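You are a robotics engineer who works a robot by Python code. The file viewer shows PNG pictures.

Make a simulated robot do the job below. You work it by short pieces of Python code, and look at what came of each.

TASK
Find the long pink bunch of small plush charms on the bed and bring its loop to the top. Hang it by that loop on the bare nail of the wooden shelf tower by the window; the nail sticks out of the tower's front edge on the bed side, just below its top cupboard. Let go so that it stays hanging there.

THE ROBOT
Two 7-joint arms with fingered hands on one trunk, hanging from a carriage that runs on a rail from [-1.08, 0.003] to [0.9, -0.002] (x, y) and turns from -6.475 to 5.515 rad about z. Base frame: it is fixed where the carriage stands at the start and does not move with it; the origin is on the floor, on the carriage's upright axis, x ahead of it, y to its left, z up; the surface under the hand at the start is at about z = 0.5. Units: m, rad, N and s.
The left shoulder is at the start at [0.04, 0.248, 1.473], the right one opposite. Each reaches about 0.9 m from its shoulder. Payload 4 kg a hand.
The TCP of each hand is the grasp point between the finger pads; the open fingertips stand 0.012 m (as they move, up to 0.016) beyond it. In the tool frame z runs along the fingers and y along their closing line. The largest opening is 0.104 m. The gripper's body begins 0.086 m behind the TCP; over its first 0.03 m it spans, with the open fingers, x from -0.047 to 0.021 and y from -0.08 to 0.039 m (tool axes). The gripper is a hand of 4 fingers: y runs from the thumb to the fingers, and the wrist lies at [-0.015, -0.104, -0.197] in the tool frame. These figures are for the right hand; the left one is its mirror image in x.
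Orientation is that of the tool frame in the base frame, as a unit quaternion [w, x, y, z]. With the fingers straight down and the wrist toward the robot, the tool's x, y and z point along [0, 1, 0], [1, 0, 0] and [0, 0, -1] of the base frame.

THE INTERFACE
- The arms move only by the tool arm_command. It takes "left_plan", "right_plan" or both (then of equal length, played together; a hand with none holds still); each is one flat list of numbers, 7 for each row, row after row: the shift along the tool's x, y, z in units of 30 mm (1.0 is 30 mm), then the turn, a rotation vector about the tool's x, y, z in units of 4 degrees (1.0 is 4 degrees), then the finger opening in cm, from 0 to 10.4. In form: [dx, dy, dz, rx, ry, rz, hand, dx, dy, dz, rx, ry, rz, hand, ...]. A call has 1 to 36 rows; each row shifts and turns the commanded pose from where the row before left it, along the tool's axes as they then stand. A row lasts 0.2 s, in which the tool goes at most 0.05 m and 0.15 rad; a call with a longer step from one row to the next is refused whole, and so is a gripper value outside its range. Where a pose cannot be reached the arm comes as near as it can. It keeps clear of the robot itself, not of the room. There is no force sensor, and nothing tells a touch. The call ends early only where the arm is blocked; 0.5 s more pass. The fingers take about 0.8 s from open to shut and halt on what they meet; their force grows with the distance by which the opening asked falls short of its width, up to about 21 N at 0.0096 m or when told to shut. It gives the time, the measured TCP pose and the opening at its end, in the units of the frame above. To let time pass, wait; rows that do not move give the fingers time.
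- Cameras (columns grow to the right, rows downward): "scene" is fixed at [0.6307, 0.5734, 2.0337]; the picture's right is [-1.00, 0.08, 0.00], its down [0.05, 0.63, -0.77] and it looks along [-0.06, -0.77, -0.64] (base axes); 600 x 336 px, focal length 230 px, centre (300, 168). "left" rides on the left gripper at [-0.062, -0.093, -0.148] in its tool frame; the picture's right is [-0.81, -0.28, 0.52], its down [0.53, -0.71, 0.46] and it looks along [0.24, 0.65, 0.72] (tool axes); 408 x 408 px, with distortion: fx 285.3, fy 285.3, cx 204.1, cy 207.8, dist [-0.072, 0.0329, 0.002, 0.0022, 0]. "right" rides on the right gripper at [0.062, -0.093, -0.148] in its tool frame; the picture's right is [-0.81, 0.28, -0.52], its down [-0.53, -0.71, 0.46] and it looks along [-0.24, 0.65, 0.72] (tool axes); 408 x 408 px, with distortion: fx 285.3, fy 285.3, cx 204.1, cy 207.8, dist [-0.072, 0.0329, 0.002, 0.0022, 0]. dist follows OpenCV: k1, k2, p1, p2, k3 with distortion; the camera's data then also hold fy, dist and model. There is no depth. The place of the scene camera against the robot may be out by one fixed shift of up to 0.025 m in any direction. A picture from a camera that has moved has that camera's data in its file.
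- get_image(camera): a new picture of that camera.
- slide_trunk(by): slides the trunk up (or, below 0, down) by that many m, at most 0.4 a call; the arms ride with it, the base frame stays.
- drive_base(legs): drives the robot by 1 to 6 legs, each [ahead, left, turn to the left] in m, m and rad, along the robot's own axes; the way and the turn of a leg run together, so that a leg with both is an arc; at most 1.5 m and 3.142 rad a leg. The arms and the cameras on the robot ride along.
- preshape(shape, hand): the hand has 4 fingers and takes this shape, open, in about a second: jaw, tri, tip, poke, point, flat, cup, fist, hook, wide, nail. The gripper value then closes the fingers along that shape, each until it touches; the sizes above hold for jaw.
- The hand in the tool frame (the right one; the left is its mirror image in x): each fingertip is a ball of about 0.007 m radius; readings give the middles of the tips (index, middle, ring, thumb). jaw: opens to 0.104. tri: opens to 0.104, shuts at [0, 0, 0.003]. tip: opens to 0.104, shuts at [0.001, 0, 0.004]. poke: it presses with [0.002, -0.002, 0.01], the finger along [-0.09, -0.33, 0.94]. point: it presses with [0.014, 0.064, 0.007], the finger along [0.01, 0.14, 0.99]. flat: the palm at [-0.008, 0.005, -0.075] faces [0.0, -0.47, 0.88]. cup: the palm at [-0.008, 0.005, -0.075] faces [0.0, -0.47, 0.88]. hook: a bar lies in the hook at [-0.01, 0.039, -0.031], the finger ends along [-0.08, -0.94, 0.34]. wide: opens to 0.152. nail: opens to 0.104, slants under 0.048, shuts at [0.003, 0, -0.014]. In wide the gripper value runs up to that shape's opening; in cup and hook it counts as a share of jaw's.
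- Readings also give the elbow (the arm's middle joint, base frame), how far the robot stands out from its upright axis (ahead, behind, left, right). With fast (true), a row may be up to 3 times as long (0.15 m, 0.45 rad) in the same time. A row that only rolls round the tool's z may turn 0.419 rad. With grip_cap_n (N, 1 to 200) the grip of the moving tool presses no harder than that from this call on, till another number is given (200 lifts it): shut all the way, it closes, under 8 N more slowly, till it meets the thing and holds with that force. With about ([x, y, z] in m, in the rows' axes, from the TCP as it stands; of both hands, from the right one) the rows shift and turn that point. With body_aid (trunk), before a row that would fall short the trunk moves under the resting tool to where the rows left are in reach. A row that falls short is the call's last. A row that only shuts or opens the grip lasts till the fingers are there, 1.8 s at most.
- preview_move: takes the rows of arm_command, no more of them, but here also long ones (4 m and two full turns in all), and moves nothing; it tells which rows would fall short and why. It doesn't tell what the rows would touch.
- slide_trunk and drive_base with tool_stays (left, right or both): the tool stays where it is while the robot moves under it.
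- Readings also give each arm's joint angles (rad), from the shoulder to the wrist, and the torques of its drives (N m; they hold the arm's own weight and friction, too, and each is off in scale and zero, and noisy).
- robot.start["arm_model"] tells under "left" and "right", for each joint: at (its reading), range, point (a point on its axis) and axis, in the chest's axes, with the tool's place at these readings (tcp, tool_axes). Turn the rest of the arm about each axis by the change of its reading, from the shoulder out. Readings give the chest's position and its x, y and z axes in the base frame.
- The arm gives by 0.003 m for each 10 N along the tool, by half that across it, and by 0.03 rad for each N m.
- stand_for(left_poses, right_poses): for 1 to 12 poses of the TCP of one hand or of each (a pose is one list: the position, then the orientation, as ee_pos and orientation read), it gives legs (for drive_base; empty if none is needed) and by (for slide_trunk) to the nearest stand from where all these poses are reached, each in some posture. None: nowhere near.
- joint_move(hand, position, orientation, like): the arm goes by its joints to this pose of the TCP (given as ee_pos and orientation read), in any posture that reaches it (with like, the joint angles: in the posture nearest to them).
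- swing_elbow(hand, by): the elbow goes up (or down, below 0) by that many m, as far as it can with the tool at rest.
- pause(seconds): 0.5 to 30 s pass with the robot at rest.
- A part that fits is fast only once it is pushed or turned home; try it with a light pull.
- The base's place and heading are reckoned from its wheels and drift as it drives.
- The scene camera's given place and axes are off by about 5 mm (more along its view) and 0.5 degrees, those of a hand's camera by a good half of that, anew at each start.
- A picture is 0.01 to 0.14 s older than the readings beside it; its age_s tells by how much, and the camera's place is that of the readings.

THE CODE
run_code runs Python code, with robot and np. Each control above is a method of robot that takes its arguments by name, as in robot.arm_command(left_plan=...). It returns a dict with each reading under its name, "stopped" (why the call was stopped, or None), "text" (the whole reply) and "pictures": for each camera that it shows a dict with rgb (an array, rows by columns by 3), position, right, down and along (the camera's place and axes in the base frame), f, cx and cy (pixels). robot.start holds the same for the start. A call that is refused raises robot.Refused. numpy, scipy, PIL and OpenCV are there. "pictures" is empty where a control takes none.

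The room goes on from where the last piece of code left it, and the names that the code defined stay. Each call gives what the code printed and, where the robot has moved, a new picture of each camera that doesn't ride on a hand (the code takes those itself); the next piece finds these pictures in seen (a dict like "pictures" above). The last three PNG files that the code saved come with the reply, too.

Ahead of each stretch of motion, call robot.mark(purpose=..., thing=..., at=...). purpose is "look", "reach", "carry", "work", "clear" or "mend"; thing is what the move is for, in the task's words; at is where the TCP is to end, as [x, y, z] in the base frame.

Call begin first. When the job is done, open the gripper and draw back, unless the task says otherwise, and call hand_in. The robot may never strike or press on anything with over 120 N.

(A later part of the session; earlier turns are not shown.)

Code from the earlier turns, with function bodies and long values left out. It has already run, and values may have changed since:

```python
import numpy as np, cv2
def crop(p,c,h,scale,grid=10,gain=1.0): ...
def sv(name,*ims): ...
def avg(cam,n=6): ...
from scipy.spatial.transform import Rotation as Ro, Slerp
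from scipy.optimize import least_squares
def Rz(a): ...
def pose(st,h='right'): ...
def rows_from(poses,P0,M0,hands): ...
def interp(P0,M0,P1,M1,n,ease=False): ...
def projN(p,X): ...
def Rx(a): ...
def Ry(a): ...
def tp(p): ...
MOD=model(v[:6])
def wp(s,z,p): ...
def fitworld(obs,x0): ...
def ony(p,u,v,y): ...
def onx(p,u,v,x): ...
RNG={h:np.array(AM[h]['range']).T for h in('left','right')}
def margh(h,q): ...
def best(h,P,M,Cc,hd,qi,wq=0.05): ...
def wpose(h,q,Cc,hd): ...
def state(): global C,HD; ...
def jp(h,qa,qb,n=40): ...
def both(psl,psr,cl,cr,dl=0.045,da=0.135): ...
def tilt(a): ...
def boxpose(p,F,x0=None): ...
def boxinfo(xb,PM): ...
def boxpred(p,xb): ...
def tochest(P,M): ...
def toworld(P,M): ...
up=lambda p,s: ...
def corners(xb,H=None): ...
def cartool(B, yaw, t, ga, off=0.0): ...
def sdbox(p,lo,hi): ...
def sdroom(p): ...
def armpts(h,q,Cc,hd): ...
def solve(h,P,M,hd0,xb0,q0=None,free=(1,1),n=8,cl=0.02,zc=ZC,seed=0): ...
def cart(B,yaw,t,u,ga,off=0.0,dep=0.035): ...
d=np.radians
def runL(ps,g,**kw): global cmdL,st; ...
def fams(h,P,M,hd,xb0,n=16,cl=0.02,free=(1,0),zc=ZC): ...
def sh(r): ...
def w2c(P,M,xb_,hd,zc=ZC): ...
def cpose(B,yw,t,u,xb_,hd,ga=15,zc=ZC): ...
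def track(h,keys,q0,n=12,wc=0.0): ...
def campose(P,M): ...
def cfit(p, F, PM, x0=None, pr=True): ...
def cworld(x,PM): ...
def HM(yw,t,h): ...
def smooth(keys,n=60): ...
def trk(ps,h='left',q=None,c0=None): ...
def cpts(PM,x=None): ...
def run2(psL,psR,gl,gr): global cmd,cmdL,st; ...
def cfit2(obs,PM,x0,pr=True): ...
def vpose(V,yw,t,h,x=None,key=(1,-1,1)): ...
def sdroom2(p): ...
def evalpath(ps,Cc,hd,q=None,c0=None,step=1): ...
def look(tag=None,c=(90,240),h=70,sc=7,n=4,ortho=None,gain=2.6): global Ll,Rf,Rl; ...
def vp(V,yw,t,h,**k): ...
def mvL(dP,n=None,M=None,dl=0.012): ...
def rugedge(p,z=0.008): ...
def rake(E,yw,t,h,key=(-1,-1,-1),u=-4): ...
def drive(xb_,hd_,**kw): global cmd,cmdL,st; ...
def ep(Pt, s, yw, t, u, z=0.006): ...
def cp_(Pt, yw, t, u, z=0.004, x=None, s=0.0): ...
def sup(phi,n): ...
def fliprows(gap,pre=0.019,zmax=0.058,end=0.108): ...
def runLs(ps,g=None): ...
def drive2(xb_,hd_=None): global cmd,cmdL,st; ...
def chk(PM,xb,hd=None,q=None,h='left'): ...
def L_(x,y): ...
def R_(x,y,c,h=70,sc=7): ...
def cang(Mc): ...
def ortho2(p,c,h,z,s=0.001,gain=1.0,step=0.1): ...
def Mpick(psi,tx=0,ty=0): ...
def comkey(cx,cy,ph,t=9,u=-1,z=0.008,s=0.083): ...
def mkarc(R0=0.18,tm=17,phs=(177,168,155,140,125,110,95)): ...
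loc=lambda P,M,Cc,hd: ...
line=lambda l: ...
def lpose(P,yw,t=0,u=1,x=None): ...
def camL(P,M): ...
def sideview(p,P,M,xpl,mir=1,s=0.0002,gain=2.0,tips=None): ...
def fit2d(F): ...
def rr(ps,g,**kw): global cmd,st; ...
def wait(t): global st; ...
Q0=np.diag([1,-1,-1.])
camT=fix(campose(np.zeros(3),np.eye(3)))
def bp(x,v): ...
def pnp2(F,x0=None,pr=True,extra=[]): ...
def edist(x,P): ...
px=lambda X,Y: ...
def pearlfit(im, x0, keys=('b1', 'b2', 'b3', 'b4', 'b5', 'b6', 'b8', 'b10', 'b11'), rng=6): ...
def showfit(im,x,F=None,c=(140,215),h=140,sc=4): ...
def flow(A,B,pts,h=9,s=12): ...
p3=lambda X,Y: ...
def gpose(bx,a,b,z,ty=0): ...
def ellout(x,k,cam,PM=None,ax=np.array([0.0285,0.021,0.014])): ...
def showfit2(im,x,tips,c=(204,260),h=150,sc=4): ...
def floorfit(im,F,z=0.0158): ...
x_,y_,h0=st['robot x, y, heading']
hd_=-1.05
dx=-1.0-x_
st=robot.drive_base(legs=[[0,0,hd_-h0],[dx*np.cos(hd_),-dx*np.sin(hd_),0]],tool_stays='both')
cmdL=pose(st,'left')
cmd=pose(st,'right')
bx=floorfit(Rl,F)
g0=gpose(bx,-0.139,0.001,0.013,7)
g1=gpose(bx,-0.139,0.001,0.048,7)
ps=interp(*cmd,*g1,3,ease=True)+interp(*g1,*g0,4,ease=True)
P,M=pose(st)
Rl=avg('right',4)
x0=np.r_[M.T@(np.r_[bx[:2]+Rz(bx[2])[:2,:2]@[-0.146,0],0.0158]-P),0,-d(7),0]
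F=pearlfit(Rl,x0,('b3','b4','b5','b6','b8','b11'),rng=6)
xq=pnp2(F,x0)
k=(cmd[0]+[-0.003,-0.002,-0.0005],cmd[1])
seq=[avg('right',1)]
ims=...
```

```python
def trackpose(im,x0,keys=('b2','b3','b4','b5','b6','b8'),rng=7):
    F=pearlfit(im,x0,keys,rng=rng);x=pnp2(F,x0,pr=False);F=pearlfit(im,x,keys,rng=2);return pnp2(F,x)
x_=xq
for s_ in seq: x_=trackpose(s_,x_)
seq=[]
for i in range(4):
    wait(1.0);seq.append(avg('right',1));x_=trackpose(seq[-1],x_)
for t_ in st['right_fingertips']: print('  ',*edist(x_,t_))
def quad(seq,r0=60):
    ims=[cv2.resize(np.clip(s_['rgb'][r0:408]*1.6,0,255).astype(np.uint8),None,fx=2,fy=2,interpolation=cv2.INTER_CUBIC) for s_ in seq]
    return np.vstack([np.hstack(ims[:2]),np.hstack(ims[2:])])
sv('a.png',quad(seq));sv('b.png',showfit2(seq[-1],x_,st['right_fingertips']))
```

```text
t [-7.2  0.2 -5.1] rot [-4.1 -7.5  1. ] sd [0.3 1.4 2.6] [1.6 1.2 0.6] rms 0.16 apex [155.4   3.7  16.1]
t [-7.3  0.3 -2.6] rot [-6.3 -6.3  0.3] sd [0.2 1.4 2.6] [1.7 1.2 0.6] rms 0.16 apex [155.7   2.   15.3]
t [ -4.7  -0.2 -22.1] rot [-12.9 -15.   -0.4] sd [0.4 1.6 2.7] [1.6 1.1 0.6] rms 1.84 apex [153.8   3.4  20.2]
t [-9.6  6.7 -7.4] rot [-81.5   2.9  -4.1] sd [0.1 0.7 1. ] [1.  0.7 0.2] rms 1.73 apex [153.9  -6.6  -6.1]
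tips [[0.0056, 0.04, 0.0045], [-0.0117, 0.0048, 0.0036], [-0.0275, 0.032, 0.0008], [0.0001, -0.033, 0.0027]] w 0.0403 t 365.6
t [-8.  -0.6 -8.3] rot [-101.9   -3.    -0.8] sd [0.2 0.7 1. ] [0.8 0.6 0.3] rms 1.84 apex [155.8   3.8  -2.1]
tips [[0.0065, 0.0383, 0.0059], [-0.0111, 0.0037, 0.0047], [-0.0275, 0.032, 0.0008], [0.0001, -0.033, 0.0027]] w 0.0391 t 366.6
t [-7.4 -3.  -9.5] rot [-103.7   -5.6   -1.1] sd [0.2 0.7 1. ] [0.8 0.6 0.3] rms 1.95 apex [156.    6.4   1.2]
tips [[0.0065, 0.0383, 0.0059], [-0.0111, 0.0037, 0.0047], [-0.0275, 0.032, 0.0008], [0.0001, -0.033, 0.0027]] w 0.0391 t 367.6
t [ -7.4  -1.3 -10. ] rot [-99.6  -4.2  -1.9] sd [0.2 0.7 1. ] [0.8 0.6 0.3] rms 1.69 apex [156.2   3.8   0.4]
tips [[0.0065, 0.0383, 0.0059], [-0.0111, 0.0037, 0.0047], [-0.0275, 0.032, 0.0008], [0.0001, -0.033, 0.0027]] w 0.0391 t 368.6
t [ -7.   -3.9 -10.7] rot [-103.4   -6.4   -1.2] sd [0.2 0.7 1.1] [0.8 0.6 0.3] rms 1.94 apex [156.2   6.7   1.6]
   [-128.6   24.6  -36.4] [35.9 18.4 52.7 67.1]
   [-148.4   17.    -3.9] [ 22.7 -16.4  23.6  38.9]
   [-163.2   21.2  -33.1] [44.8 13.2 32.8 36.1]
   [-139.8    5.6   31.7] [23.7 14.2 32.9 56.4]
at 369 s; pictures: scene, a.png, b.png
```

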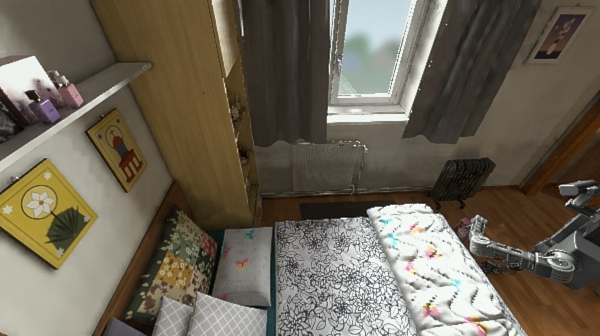

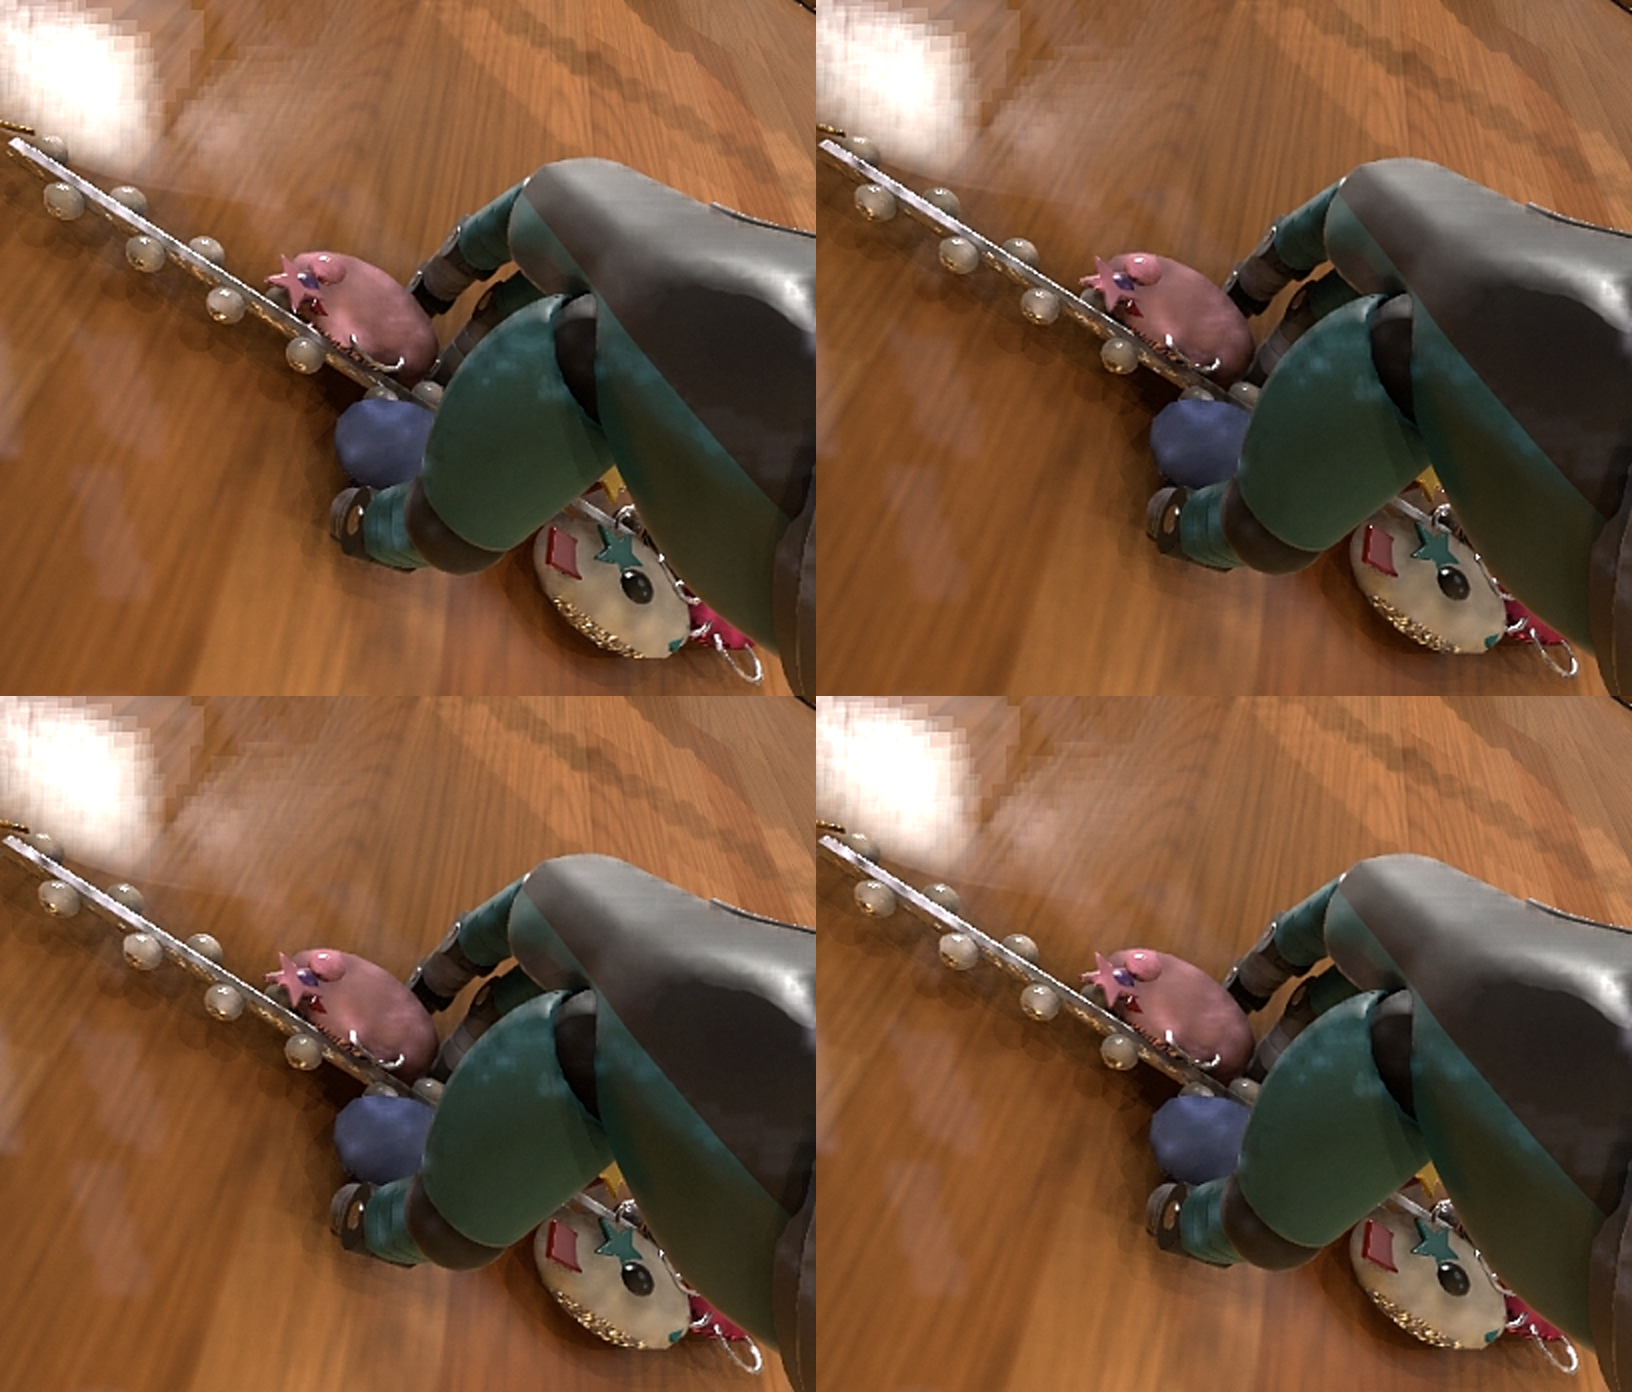

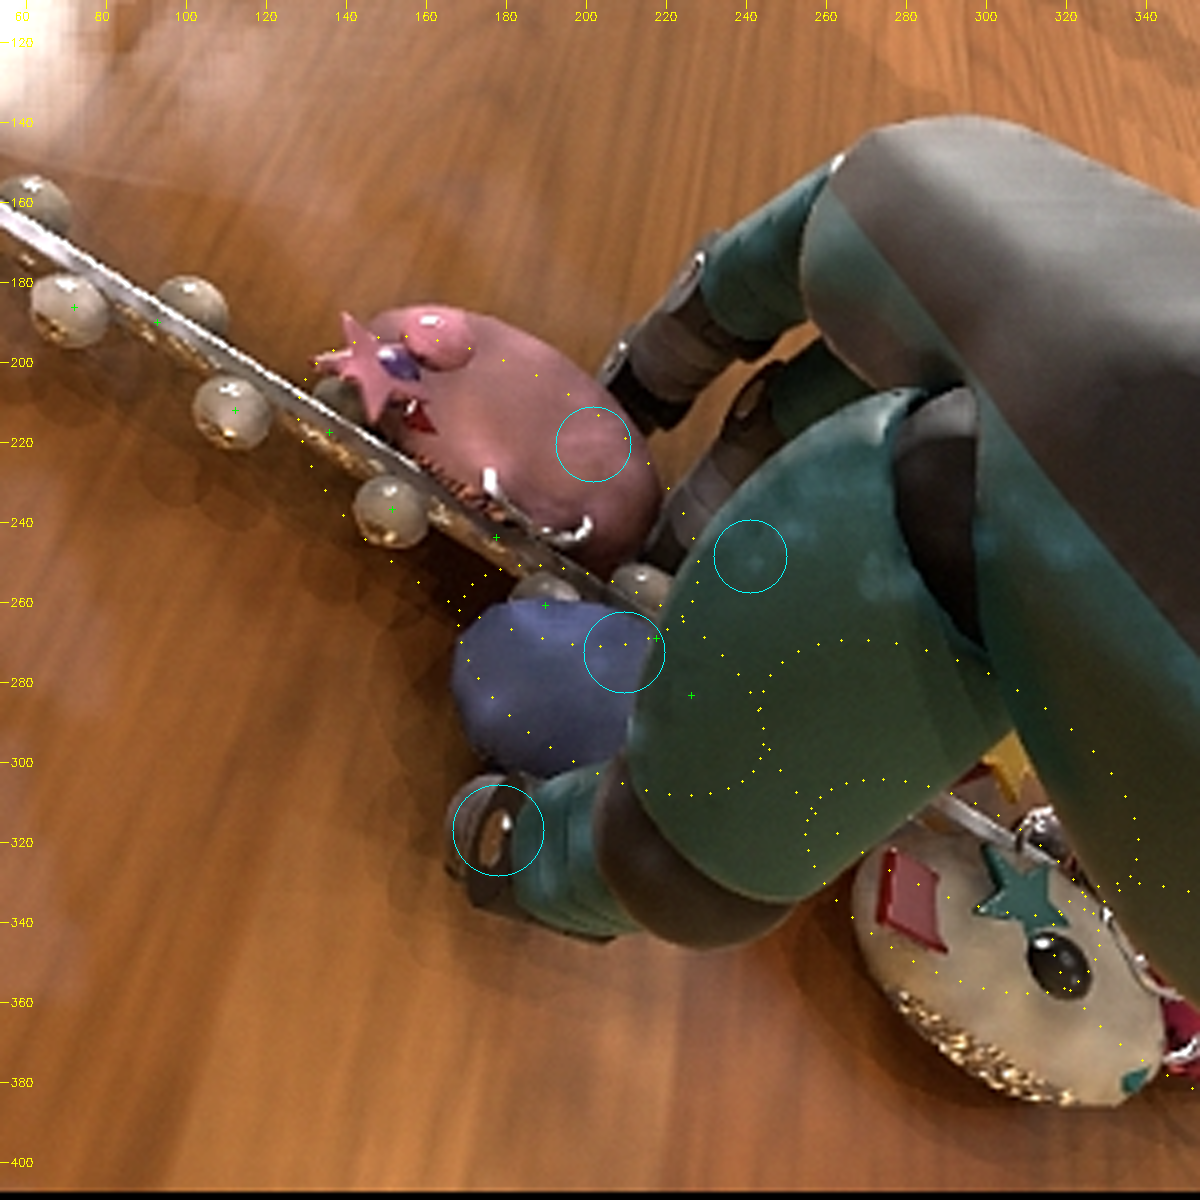

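```python
R0im=avg('right',5)
p4=lambda X,Y:(54+X/4-0.5,110+Y/4-0.5)
F=dict(b3=p4(33,213),b4=p4(69,309),b5=p4(191,313),b6=p4(231,412),b8=p4(391,511),b10=p4(546,604),b11=p4(642,594))
xg0=pnp2(F,xq)
for t_ in st['right_fingertips']: print('  ',*edist(xg0,t_))
PT=[(30,162),(71,187),(111,213),(151,237),(148,201),(318,350),(277,334)]
robot.mark(purpose='mend',thing='bunch of plush charms (lift it off the floor)',at=(cmd[0]+[0,0,0.04]).round(3).tolist())
rr(interp(*cmd,cmd[0]+[0,0,0.04],cmd[1],5,ease=True),0.0)
seq=[avg('right',1)];print(flow(R0im,seq[0],PT))
for i in range(2):
    wait(1.2);seq.append(avg('right',1));print(flow(R0im,seq[-1],PT))
sv('a.png',quad([R0im]+seq))
```

```text
t [-7.7  3.8 -5.2] rot [16.7 -3.4  3.3] sd [0.1 0.4 0.6] [1.  0.4 0.3] rms 0.72 apex [155.7  11.7   5.7]
   [-129.4  -35.3    0.1] [-10.8  32.1  22.8  75.2]
   [-148.7   -3.    -9.6] [ 9.8  0.  10.6 43.6]
   [-164.   -30.     1.4] [ 16.7  25.4 -10.8  45.5]
   [-139.5   33.4  -17.8] [36.2 -0.4 44.7 51.1]
None [-1.1419 -0.3218  0.053 ] err [0.0015 0.0016 0.0005] [ 0.35 -0.03  0.06] q [-0.047, 0.454, -1.227, 0.906, 2.32, 0.773, -0.503] 
 tips [[0.0054, 0.035, 0.0046], [-0.0095, 0.0026, 0.0053], [-0.0286, 0.0314, 0.0003], [0.0003, -0.0318, 0.0034]] w 0.0315 t 370.7
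[(-4.75, -7.75, 0.65), (-2.5, -5.0, 0.69), (0.0, -2.5, 0.65), (-0.25, -0.75, 0.58), (1.25, -1.75, 0.8), (-5.75, -1.5, 0.92), (-3.0, -1.5, 0.55)]
tips [[0.0054, 0.0345, 0.0043], [-0.0123, 0.0015, 0.0053], [-0.0276, 0.0311, 0.0004], [0.0003, -0.0318, 0.0034]] w 0.0307 t 371.9
[(1.0, -10.0, 0.77), (1.75, -6.75, 0.79), (2.0, -4.25, 0.72), (1.75, -1.75, 0.55), (3.25, -2.5, 0.81), (-5.0, 2.0, 0.92), (-2.5, 1.0, 0.58)]
tips [[0.0054, 0.0345, 0.0043], [-0.0111, 0.0016, 0.0048], [-0.0277, 0.0314, 0.0005], [0.0004, -0.0309, 0.002]] w 0.0309 t 373.1
[(1.75, -12.0, 0.72), (2.5, -8.75, 0.73), (2.25, -6.0, 0.73), (2.25, -3.5, 0.55), (4.0, -3.5, 0.86), (-5.25, 1.0, 0.92), (-2.5, -0.25, 0.51)]
at 373 s; pictures: scene, a.png
```

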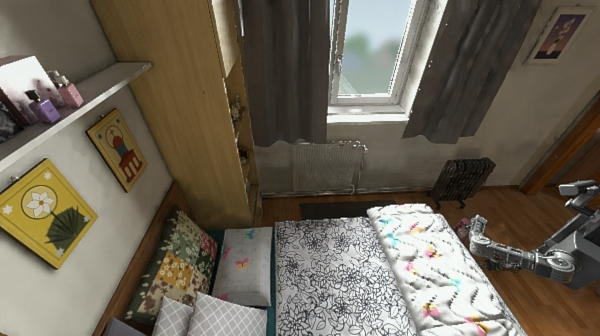

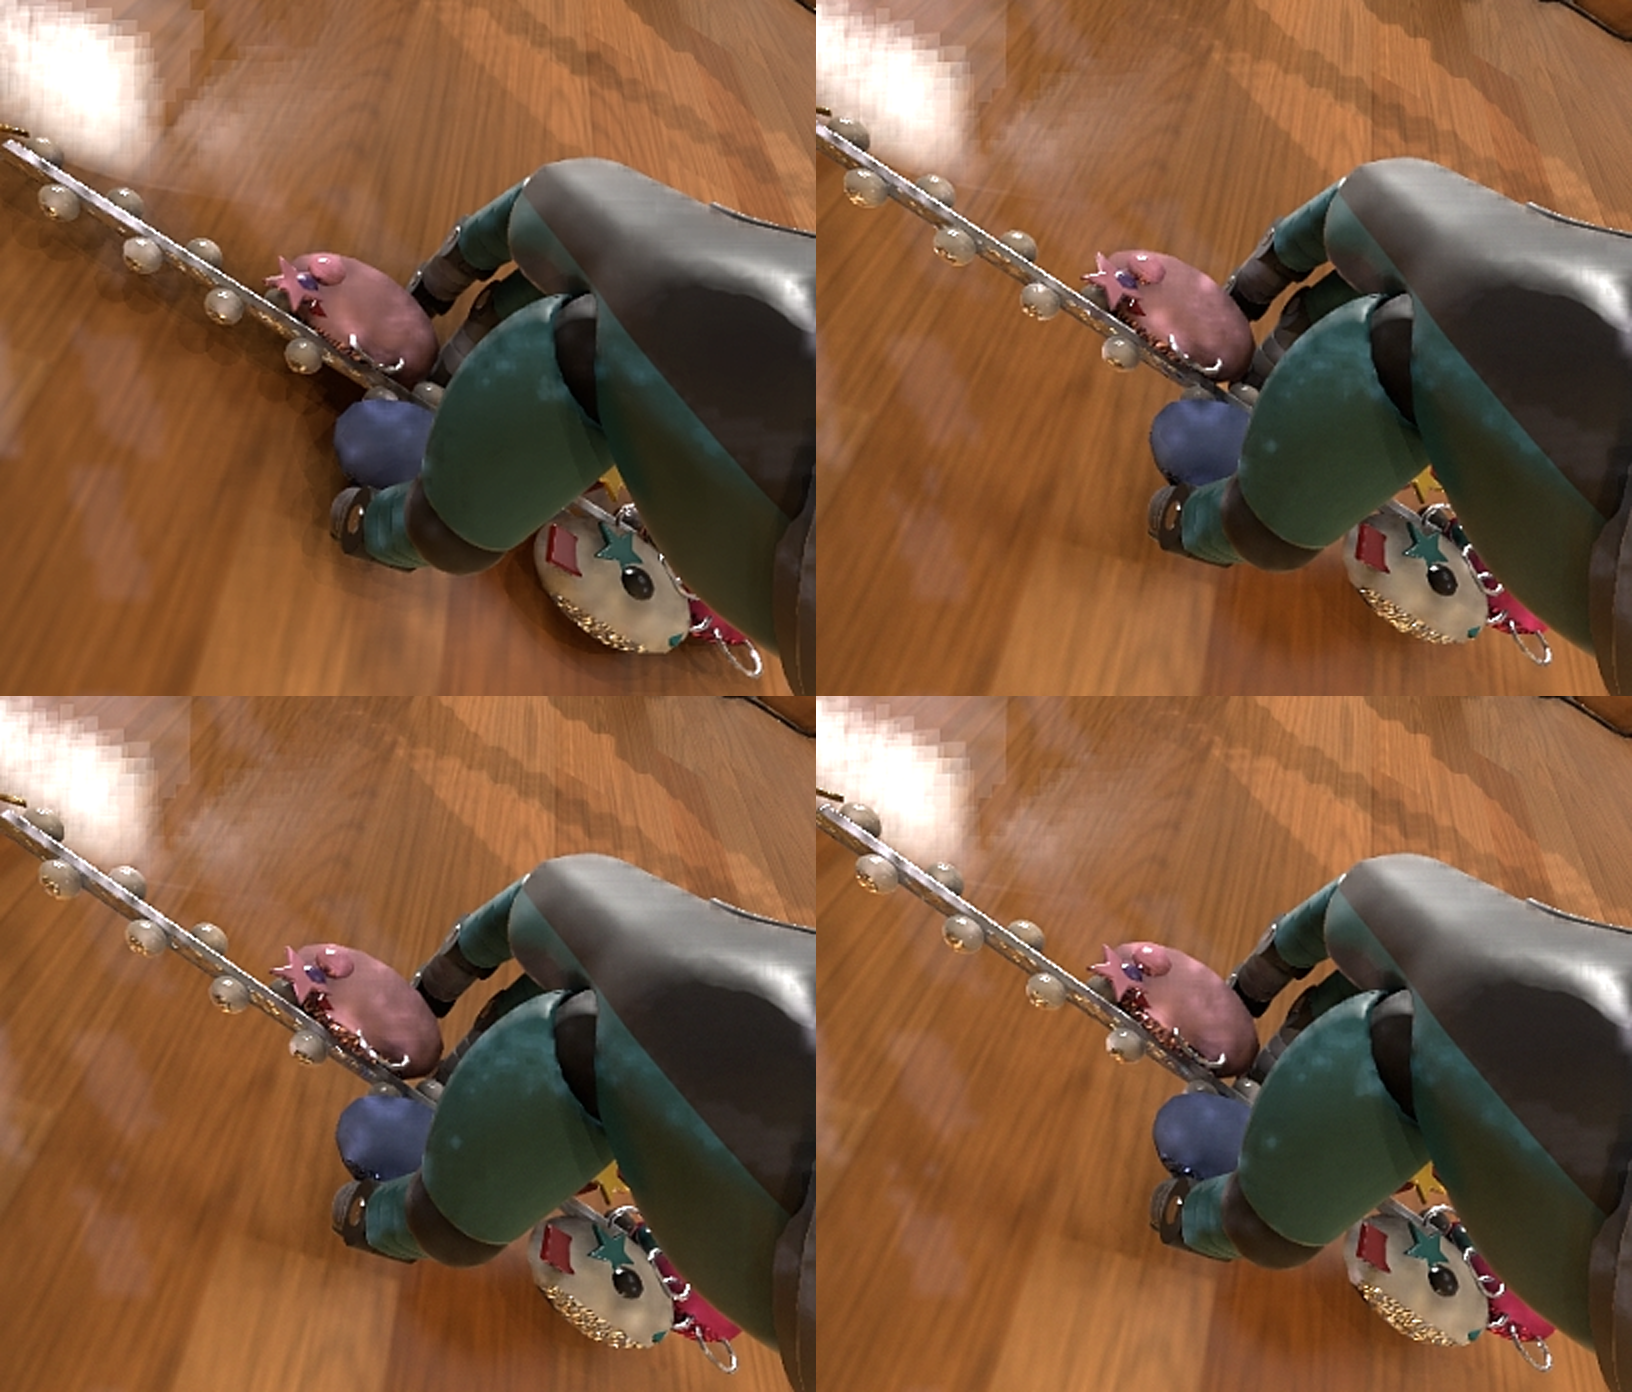

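```python
Ra=seq[-1];PT=[(30,150),(73,179),(114,207),(153,234),(152,198),(313,351),(274,334)]
seq=[]
for i in range(3):
    wait(2.0);seq.append(avg('right',1));print(flow(Ra,seq[-1],PT))
sv('a.png',quad([Ra]+seq))
```

```text
tips [[0.0059, 0.0354, 0.0037], [-0.0111, 0.0016, 0.0048], [-0.0277, 0.0314, 0.0005], [0.0004, -0.0309, 0.002]] w 0.0308 t 375.1
[(-1.25, 1.75, 0.76), (-0.75, 1.75, 0.77), (-1.0, 1.0, 0.74), (-0.25, 1.0, 0.76), (-0.75, 1.0, 0.95), (0.75, -1.0, 0.98), (0.5, -0.5, 0.9)]
tips [[0.0059, 0.0354, 0.0037], [-0.0111, 0.0016, 0.0048], [-0.0277, 0.0314, 0.0005], [0.0004, -0.0309, 0.002]] w 0.0307 t 377.1
[(-1.5, 2.0, 0.76), (-1.25, 1.75, 0.74), (0.0, 1.75, 0.75), (-0.5, 1.0, 0.85), (-1.0, 1.0, 0.94), (0.75, -1.0, 0.98), (0.5, -0.75, 0.91)]
tips [[0.0057, 0.0332, 0.0042], [-0.0111, 0.0012, 0.0057], [-0.0277, 0.0292, 0.0], [0.0004, -0.0309, 0.002]] w 0.0307 t 379.1
[(-2.0, 2.25, 0.76), (-1.75, 2.0, 0.8), (-0.75, 1.75, 0.75), (-0.75, 1.0, 0.62), (-1.25, 1.0, 0.94), (1.25, -1.25, 0.98), (1.0, -1.0, 0.95)]
at 379 s; pictures: scene, a.png
```

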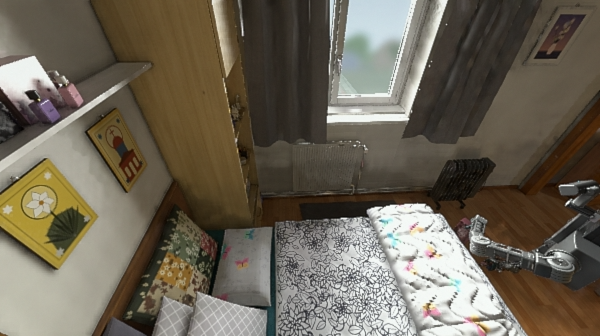

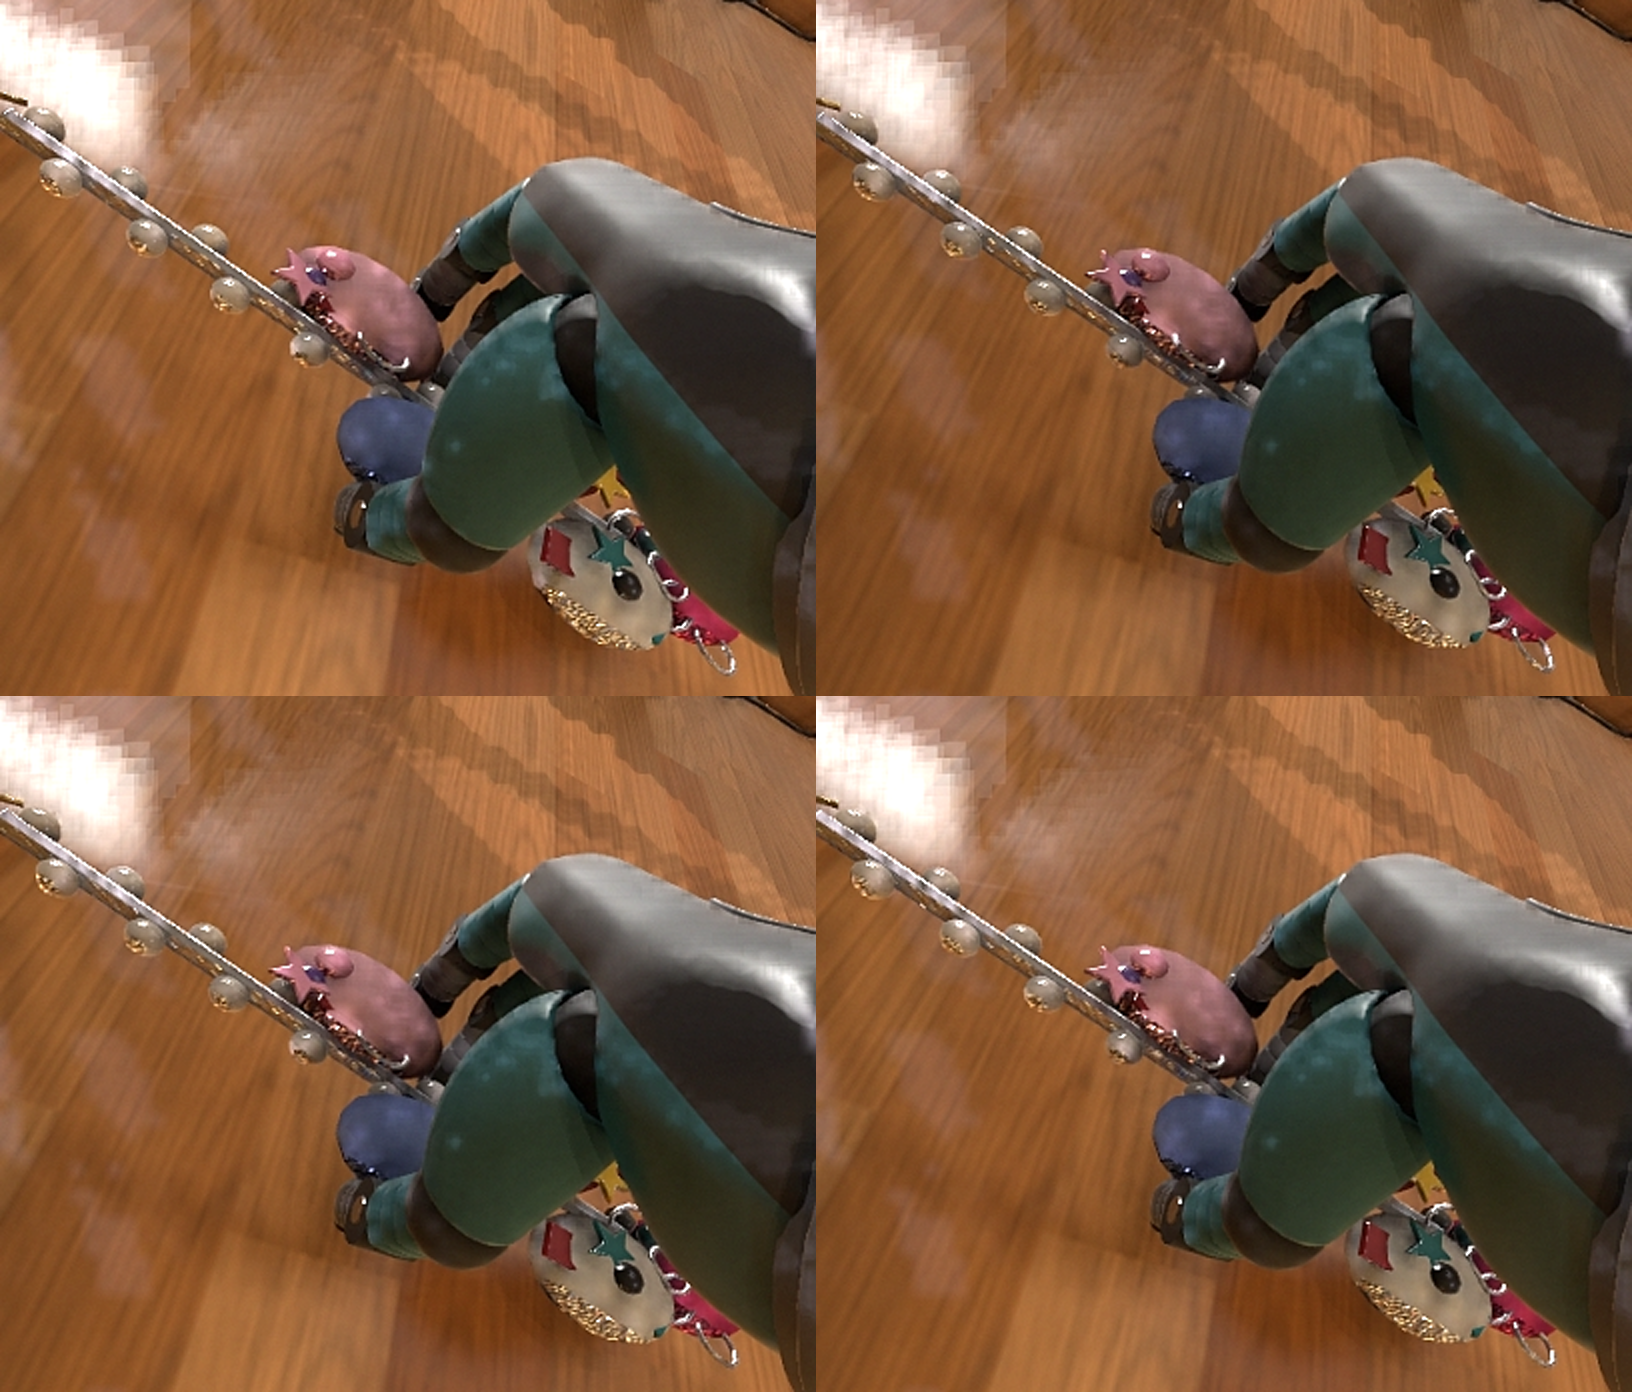

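```python
for i in range(1,13): MOD['b%d'%i][1]=np.sign(MOD['b%d'%i][1])*0.0076
RA=avg('right',6)
sv('a.png',crop(RA,(115,210),115,5,grid=10,gain=1.8))
sv('b.png',crop(RA,(260,300),108,5,grid=10,gain=1.8))
```

```text
at 379 s; pictures: a.png, b.png
```

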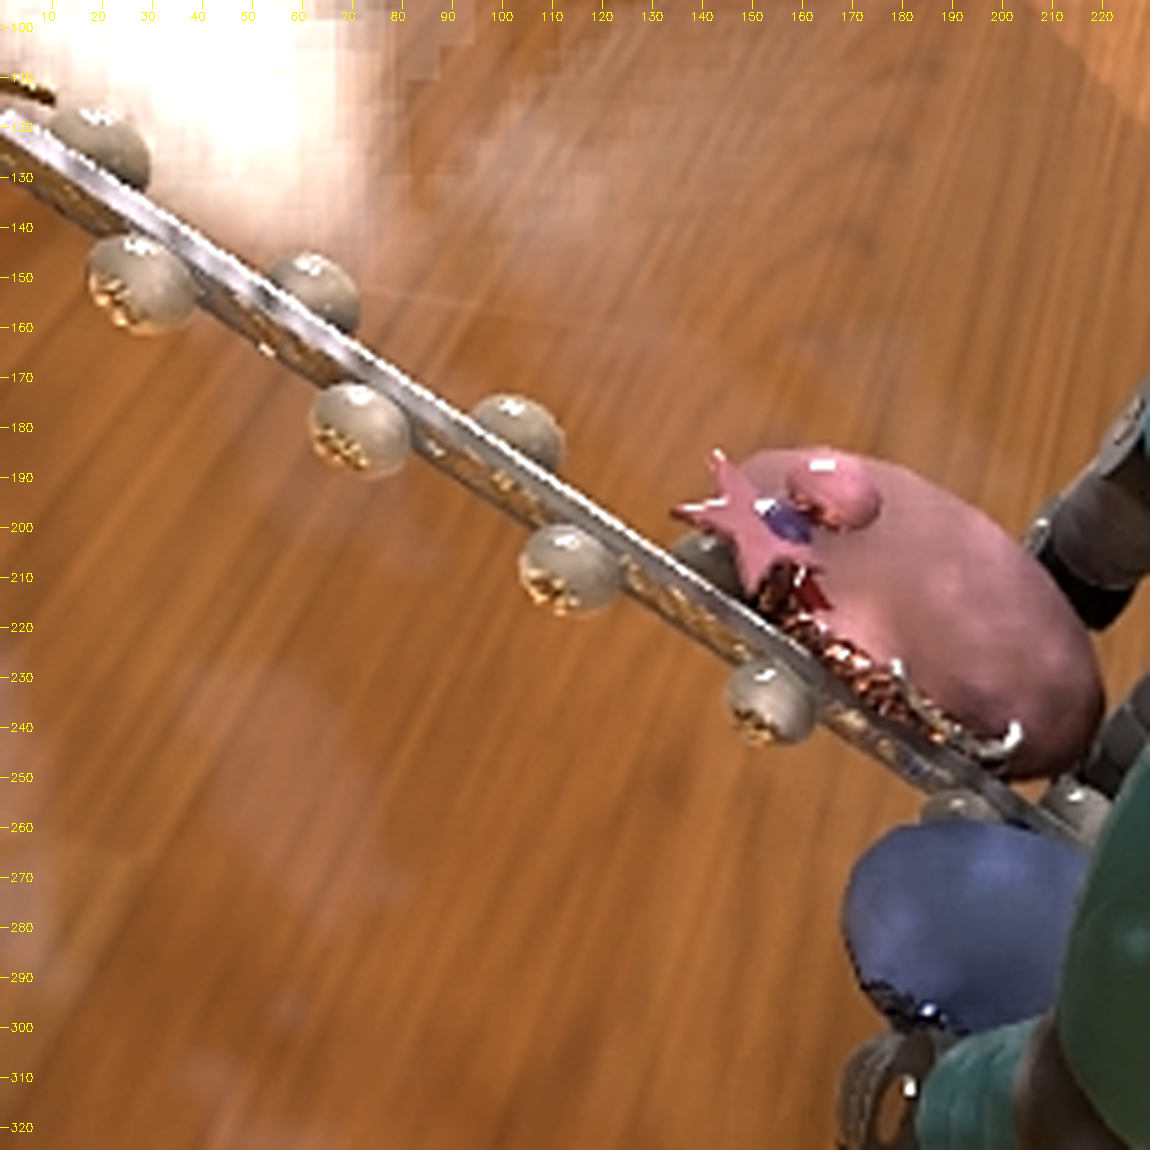

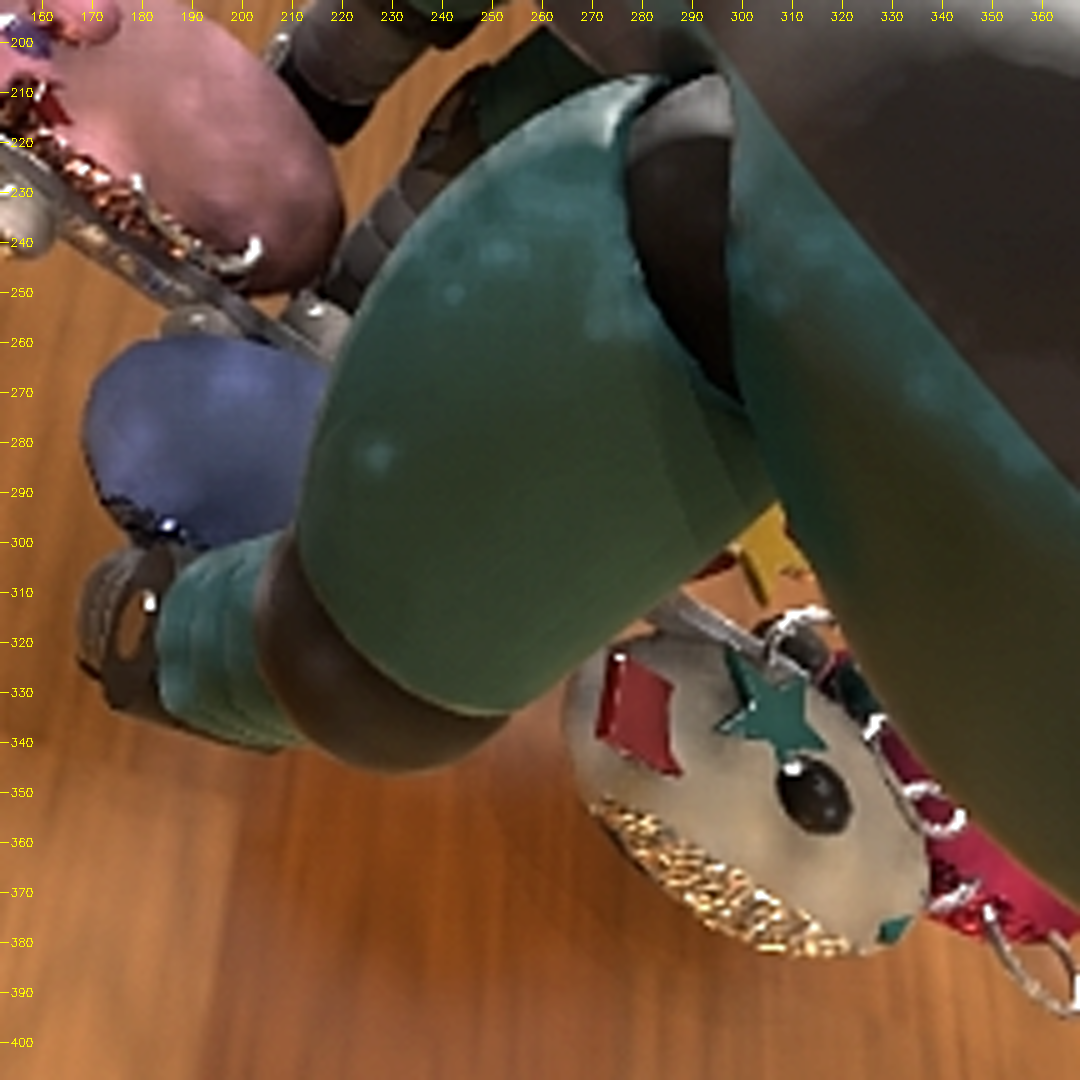

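```python
pa=lambda X,Y:(X/5-0.5,95+Y/5-0.5);pb=lambda X,Y:(152+X/5-0.5,192+Y/5-0.5)
FP=dict(b2=pa(142,284),b4=pa(360,431),b6=pa(570,571),b8=pa(772,701),b3=pa(309,298),b5=pa(514,440),b1=pa(97,157),e2=pa(55,97))
OUT=dict(pink=[pa(*p) for p in[(760,450),(830,447),(900,466),(975,512),(1040,570),(1085,635),(1105,710),(1090,760),(1040,779)]],
 blue=[pa(*p) for p in[(842,920),(850,875),(890,832),(950,820),(1020,826),(1080,846),(858,985),(895,1025)]],
 white=[pb(*p) for p in[(561,720),(570,675),(575,780),(620,850),(690,910),(770,950),(850,956),(900,940),(927,900),(924,840)]])
def bps(x,v): 
    w=Ro.from_rotvec(x[3:6]).as_matrix()@Q0@(np.array(v)-[-0.146,0,0]);return x[:3]+w*[1,x[6],1]
def outl(x,k,ax=np.array([0.0285,0.021,0.014])):
    A=np.diag([1,x[6],1])@Ro.from_rotvec(x[3:6]).as_matrix()@Q0@np.diag(ax);c=bps(x,MOD[k]);o=np.linalg.solve(A,camT['position']-c);n=o/np.linalg.norm(o);h=1/np.linalg.norm(o);r=np.sqrt(1-h*h)
    e1=np.cross(n,[1,0,0.1]);e1/=np.linalg.norm(e1);e2=np.cross(n,e1);th=np.linspace(0,2*np.pi,200)
    return projN(camT,c+(n*h+r*(np.cos(th)[:,None]*e1+np.sin(th)[:,None]*e2))@A.T)
def fitsq(FP,OUT,fixs=None):
    def f(x):
        x=x.copy()
        if fixs: x[6]=fixs
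        r=[(projN(camT,np.array([bps(x,MOD[k]) for k in FP]))-np.array(list(FP.values()))).ravel()/0.5]
        for k,pp in OUT.items():
            o=outl(x,k);r.append(np.linalg.norm(np.array(pp)[:,None]-o[None],axis=2).min(1)/1.5)
        return np.concatenate(r)
    s=least_squares(f,np.r_[xg0[:3],0.05,0,0.07,0.85],diff_step=1e-3,x_scale=[.001]*3+[.01]*4);x=s.x
    if fixs: x[6]=fixs
    print('t',(x[:3]*1000).round(1),'rot',np.degrees(x[3:6]).round(1),'s %.2f'%x[6],'cost %.1f'%s.cost,'apex',(bps(x,MOD['apex'])*1000).round(1));return x
xs1=fitsq(FP,OUT,1.0);xs=fitsq(FP,OUT)
o=crop(RA,(180,260),160,3,grid=20,gain=1.7);tr=lambda uv:((uv-(np.array((180,260))-160-0.5))*3).astype(np.int32)
for x,col in((xs1,(255,0,0)),(xs,(0,255,0))):
    for k in('pink','blue','white','mag'):
        for uv in tr(outl(x,k))[::5]: cv2.circle(o,tuple(uv.tolist()),1,col,-1)
sv('a.png',o)
```

```text
t [-7.8  5.3 -4. ] rot [15.8  1.6  1.1] s 1.00 cost 111.8 apex [156.1   9.   -8.1]
t [-7.6  1.2 -8.9] rot [ 0.  -0.9  4.2] s 0.76 cost 42.6 apex [155.9  10.3  -6.4]
at 379 s; pictures: a.png
```

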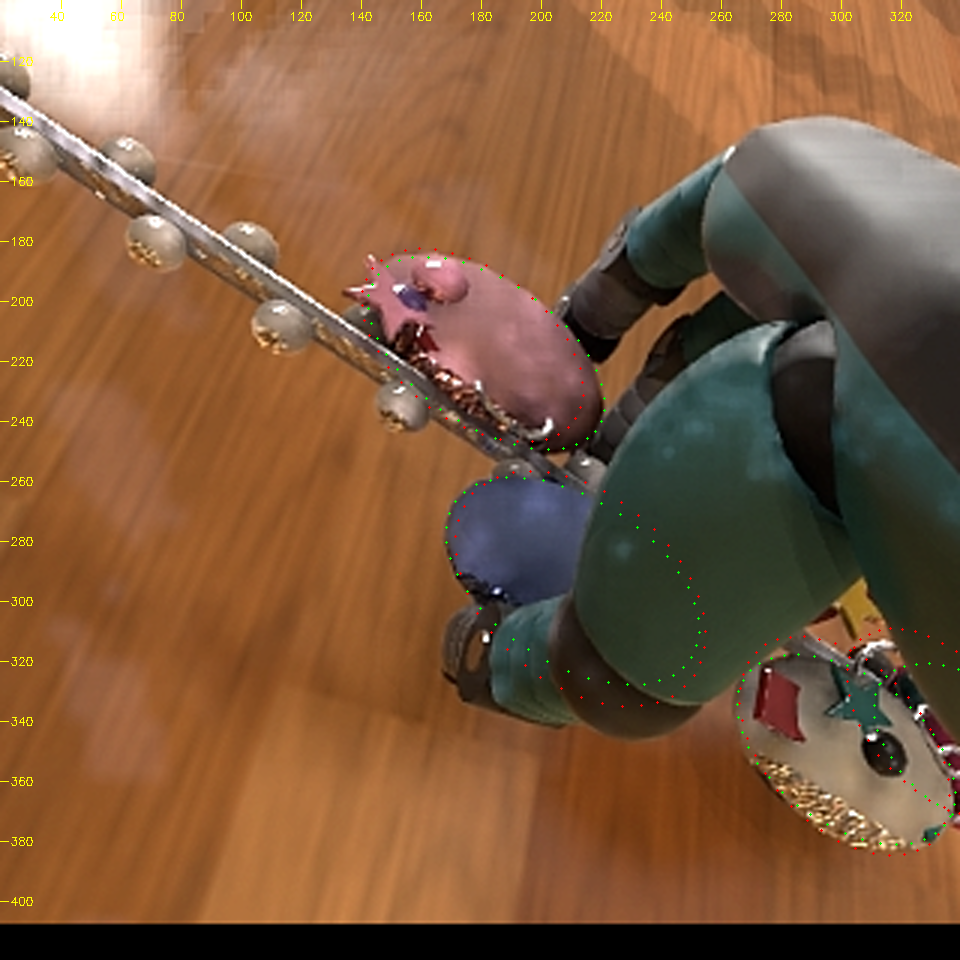

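```python
def sdroom3(p):
    bed=sdbox(p,[-0.68+.04,-0.635+.04,-1],[1.4,0.8,0.515-.04])-0.04
    duv=sdbox(p,[-0.55+.06,-0.65+.06,0.3],[0.02-.06,0.8,0.61-.06])-0.06
    tow=sdbox(p,[0.925,-1.25,-1],[1.4,-0.596,2.4]);door=sdbox(p,[0.90,-1.25,1.654],[1.4,-0.596,2.4])
    pil=sdbox(p,[0.76,-0.6,0.3],[1.4,0.8,0.68]);pil2=sdbox(p,[1.0,-0.6,0.3],[1.4,0.8,0.98])
    wall=1.385-p[:,0];shelf=sdbox(p,[1.235,-0.6,1.70],[1.4,0.8,2.0]);cur=p[:,1]+1.1
    return np.min([bed,duv,tow,door,pil,pil2,wall,shelf,cur],axis=0)
AP=np.array([0.1559,0.0115,-0.0064]);AX=Ro.from_rotvec(xs[3:6]).as_matrix()
def hangpose(apex,tau=6,yaw=0,lean=0):
    Bw=Rz(d(yaw))@Ry(d(tau))@Rx(d(lean))@np.c_[[0,0,1.],[0,-1.,0],[1.,0,0]];M=Bw@AX.T
    return np.array(apex)-M@AP,M
NH=np.array([0.903,-0.614,1.642])
hp=hangpose([0.911,-0.6145,1.648]);print(hp[0],hp[1].round(2))
mL=np.array([-1,1,1])
def leftwatch(az,el,dist,roll=0,uv=(170,95),tgt=NH):
    # left tool pose that puts tgt at pixel uv, seen from azimuth az, looking down by el
    v=np.array([np.cos(d(el))*np.cos(d(az)),np.cos(d(el))*np.sin(d(az)),-np.sin(d(el))]);c0=camL(np.zeros(3),np.eye(3))
    r=c0['along']+c0['right']*(uv[0]-204)/285+c0['down']*(uv[1]-208)/285;r/=np.linalg.norm(r)
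    up=np.array([0,0,1.]);e=up-v*(up@v);e/=np.linalg.norm(e);f_=np.array([-1.,0,0]);f_=f_-r*(f_@r);f_/=np.linalg.norm(f_)
    M=Ro.from_rotvec(v*d(roll)).as_matrix()@np.c_[v,e,np.cross(v,e)]@np.c_[r,f_,np.cross(r,f_)].T
    return tgt-v*dist-M@c0['position'],M
lw=leftwatch(-25,22,0.25);print(lw[0],lw[1].round(2))
def multi(h,PM,Cc,hd,n=10,seed=0,q0=None):
    rs=np.random.RandomState(seed);l_,h_=RNG[h];out=[]
    for i in range(n):
        qi=np.array(q0) if(q0 is not None and i==0) else rs.uniform(l_+.4,h_-.4)
        q,e=best(h,*PM,Cc,hd,qi,wq=0.01)
        if e<0.05:
            _,_,A,r=armpts(h,q,Cc,hd);out.append((round(margh(h,q),2),round(float((sdroom3(A)-r).min()),3),q.round(2).tolist(),A[1].round(2).tolist()))
    return sorted(out,key=lambda a:-min(a[0],0.45)+0.1*(abs(a[2][4])+abs(a[2][6])+abs(a[2][2])))
for xb,hd,zc in((0.6,-1.3,1.5),(0.65,-1.5,1.5),(0.55,-1.57,1.55),(0.6,-1.75,1.5)):
    Cc=np.array([xb,0,zc]);print(xb,hd,zc)
    print('  R',multi('right',hp,Cc,hd,6,q0=[0.8,0.3,-0.5,1.2,0,0,0])[:2]);print('  L',multi('left',lw,Cc,hd,6,q0=[1.5,0.3,-0.5,1.2,0,0,0])[:2])
```

```text
[ 0.9034 -0.6145  1.4917] [[ 0.09  0.01  1.  ]
 [ 0.07 -1.   -0.  ]
 [ 0.99  0.07 -0.09]]
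[ 0.7704 -0.653   1.6367] [[-0.24  0.97  0.01]
 [ 0.11  0.04 -0.99]
 [-0.96 -0.24 -0.12]]
0.6 -1.3 1.5
  R [(0.45, 0.032, [0.86, 0.05, -0.65, 1.55, 0.35, -0.65, 1.69], [0.44, -0.36, 1.31]), (0.49, 0.032, [0.89, 0.09, -0.7, 1.55, 0.34, -0.64, 1.77], [0.43, -0.37, 1.31])]
  L [(0.45, 0.068, [2.21, 0.11, -1.88, 1.44, -2.24, 1.56, 0.22], [0.93, -0.23, 1.69]), (0.2, 0.068, [1.35, -0.1, -0.82, 1.44, -0.3, -1.81, 2.58], [0.88, -0.29, 1.45])]
0.65 -1.5 1.5
  R [(0.45, 0.032, [1.0, 0.05, -0.86, 1.46, 0.53, -0.53, 1.73], [0.43, -0.34, 1.34]), (0.45, 0.032, [1.84, 0.2, -1.95, 1.46, -0.34, -0.4, -2.55], [0.39, -0.37, 1.58])]
  L [(0.44, 0.068, [2.42, 0.15, -2.13, 1.55, -2.02, 1.57, 0.37], [0.94, -0.25, 1.73]), (0.15, 0.068, [1.18, -0.16, -0.59, 1.55, -0.68, -1.86, 2.37], [0.85, -0.33, 1.4])]
0.55 -1.57 1.55
  R [(0.2, 0.032, [1.29, -0.2, -1.34, 1.0, 0.06, -0.25, 2.57], [0.4, -0.34, 1.47]), (0.2, 0.032, [1.29, -0.2, -1.34, 1.0, 0.06, -0.25, 2.57], [0.4, -0.34, 1.47])]
  L [(0.31, 0.068, [0.89, -0.05, -0.33, 1.85, -0.77, -1.7, 2.16], [0.77, -0.31, 1.37]), (0.31, 0.068, [0.89, -0.05, -0.34, 1.85, -0.77, -1.7, 2.16], [0.77, -0.31, 1.37])]
0.6 -1.75 1.5
  R [(0.12, 0.032, [1.48, -0.28, -1.48, 0.97, 0.34, -0.15, 2.56], [0.41, -0.31, 1.48]), (0.11, 0.032, [1.68, -0.29, -1.77, 0.97, -0.46, -0.17, -2.57], [0.42, -0.31, 1.53])]
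  L [(0.25, 0.068, [0.97, -0.11, -0.21, 1.88, -0.96, -1.75, 2.0], [0.75, -0.35, 1.34]), (0.25, 0.068, [0.97, -0.11, -0.21, 1.88, -0.96, -1.75, 2.0], [0.75, -0.36, 1.34])]
at 379 s; pictures: none, as the robot has not moved
```

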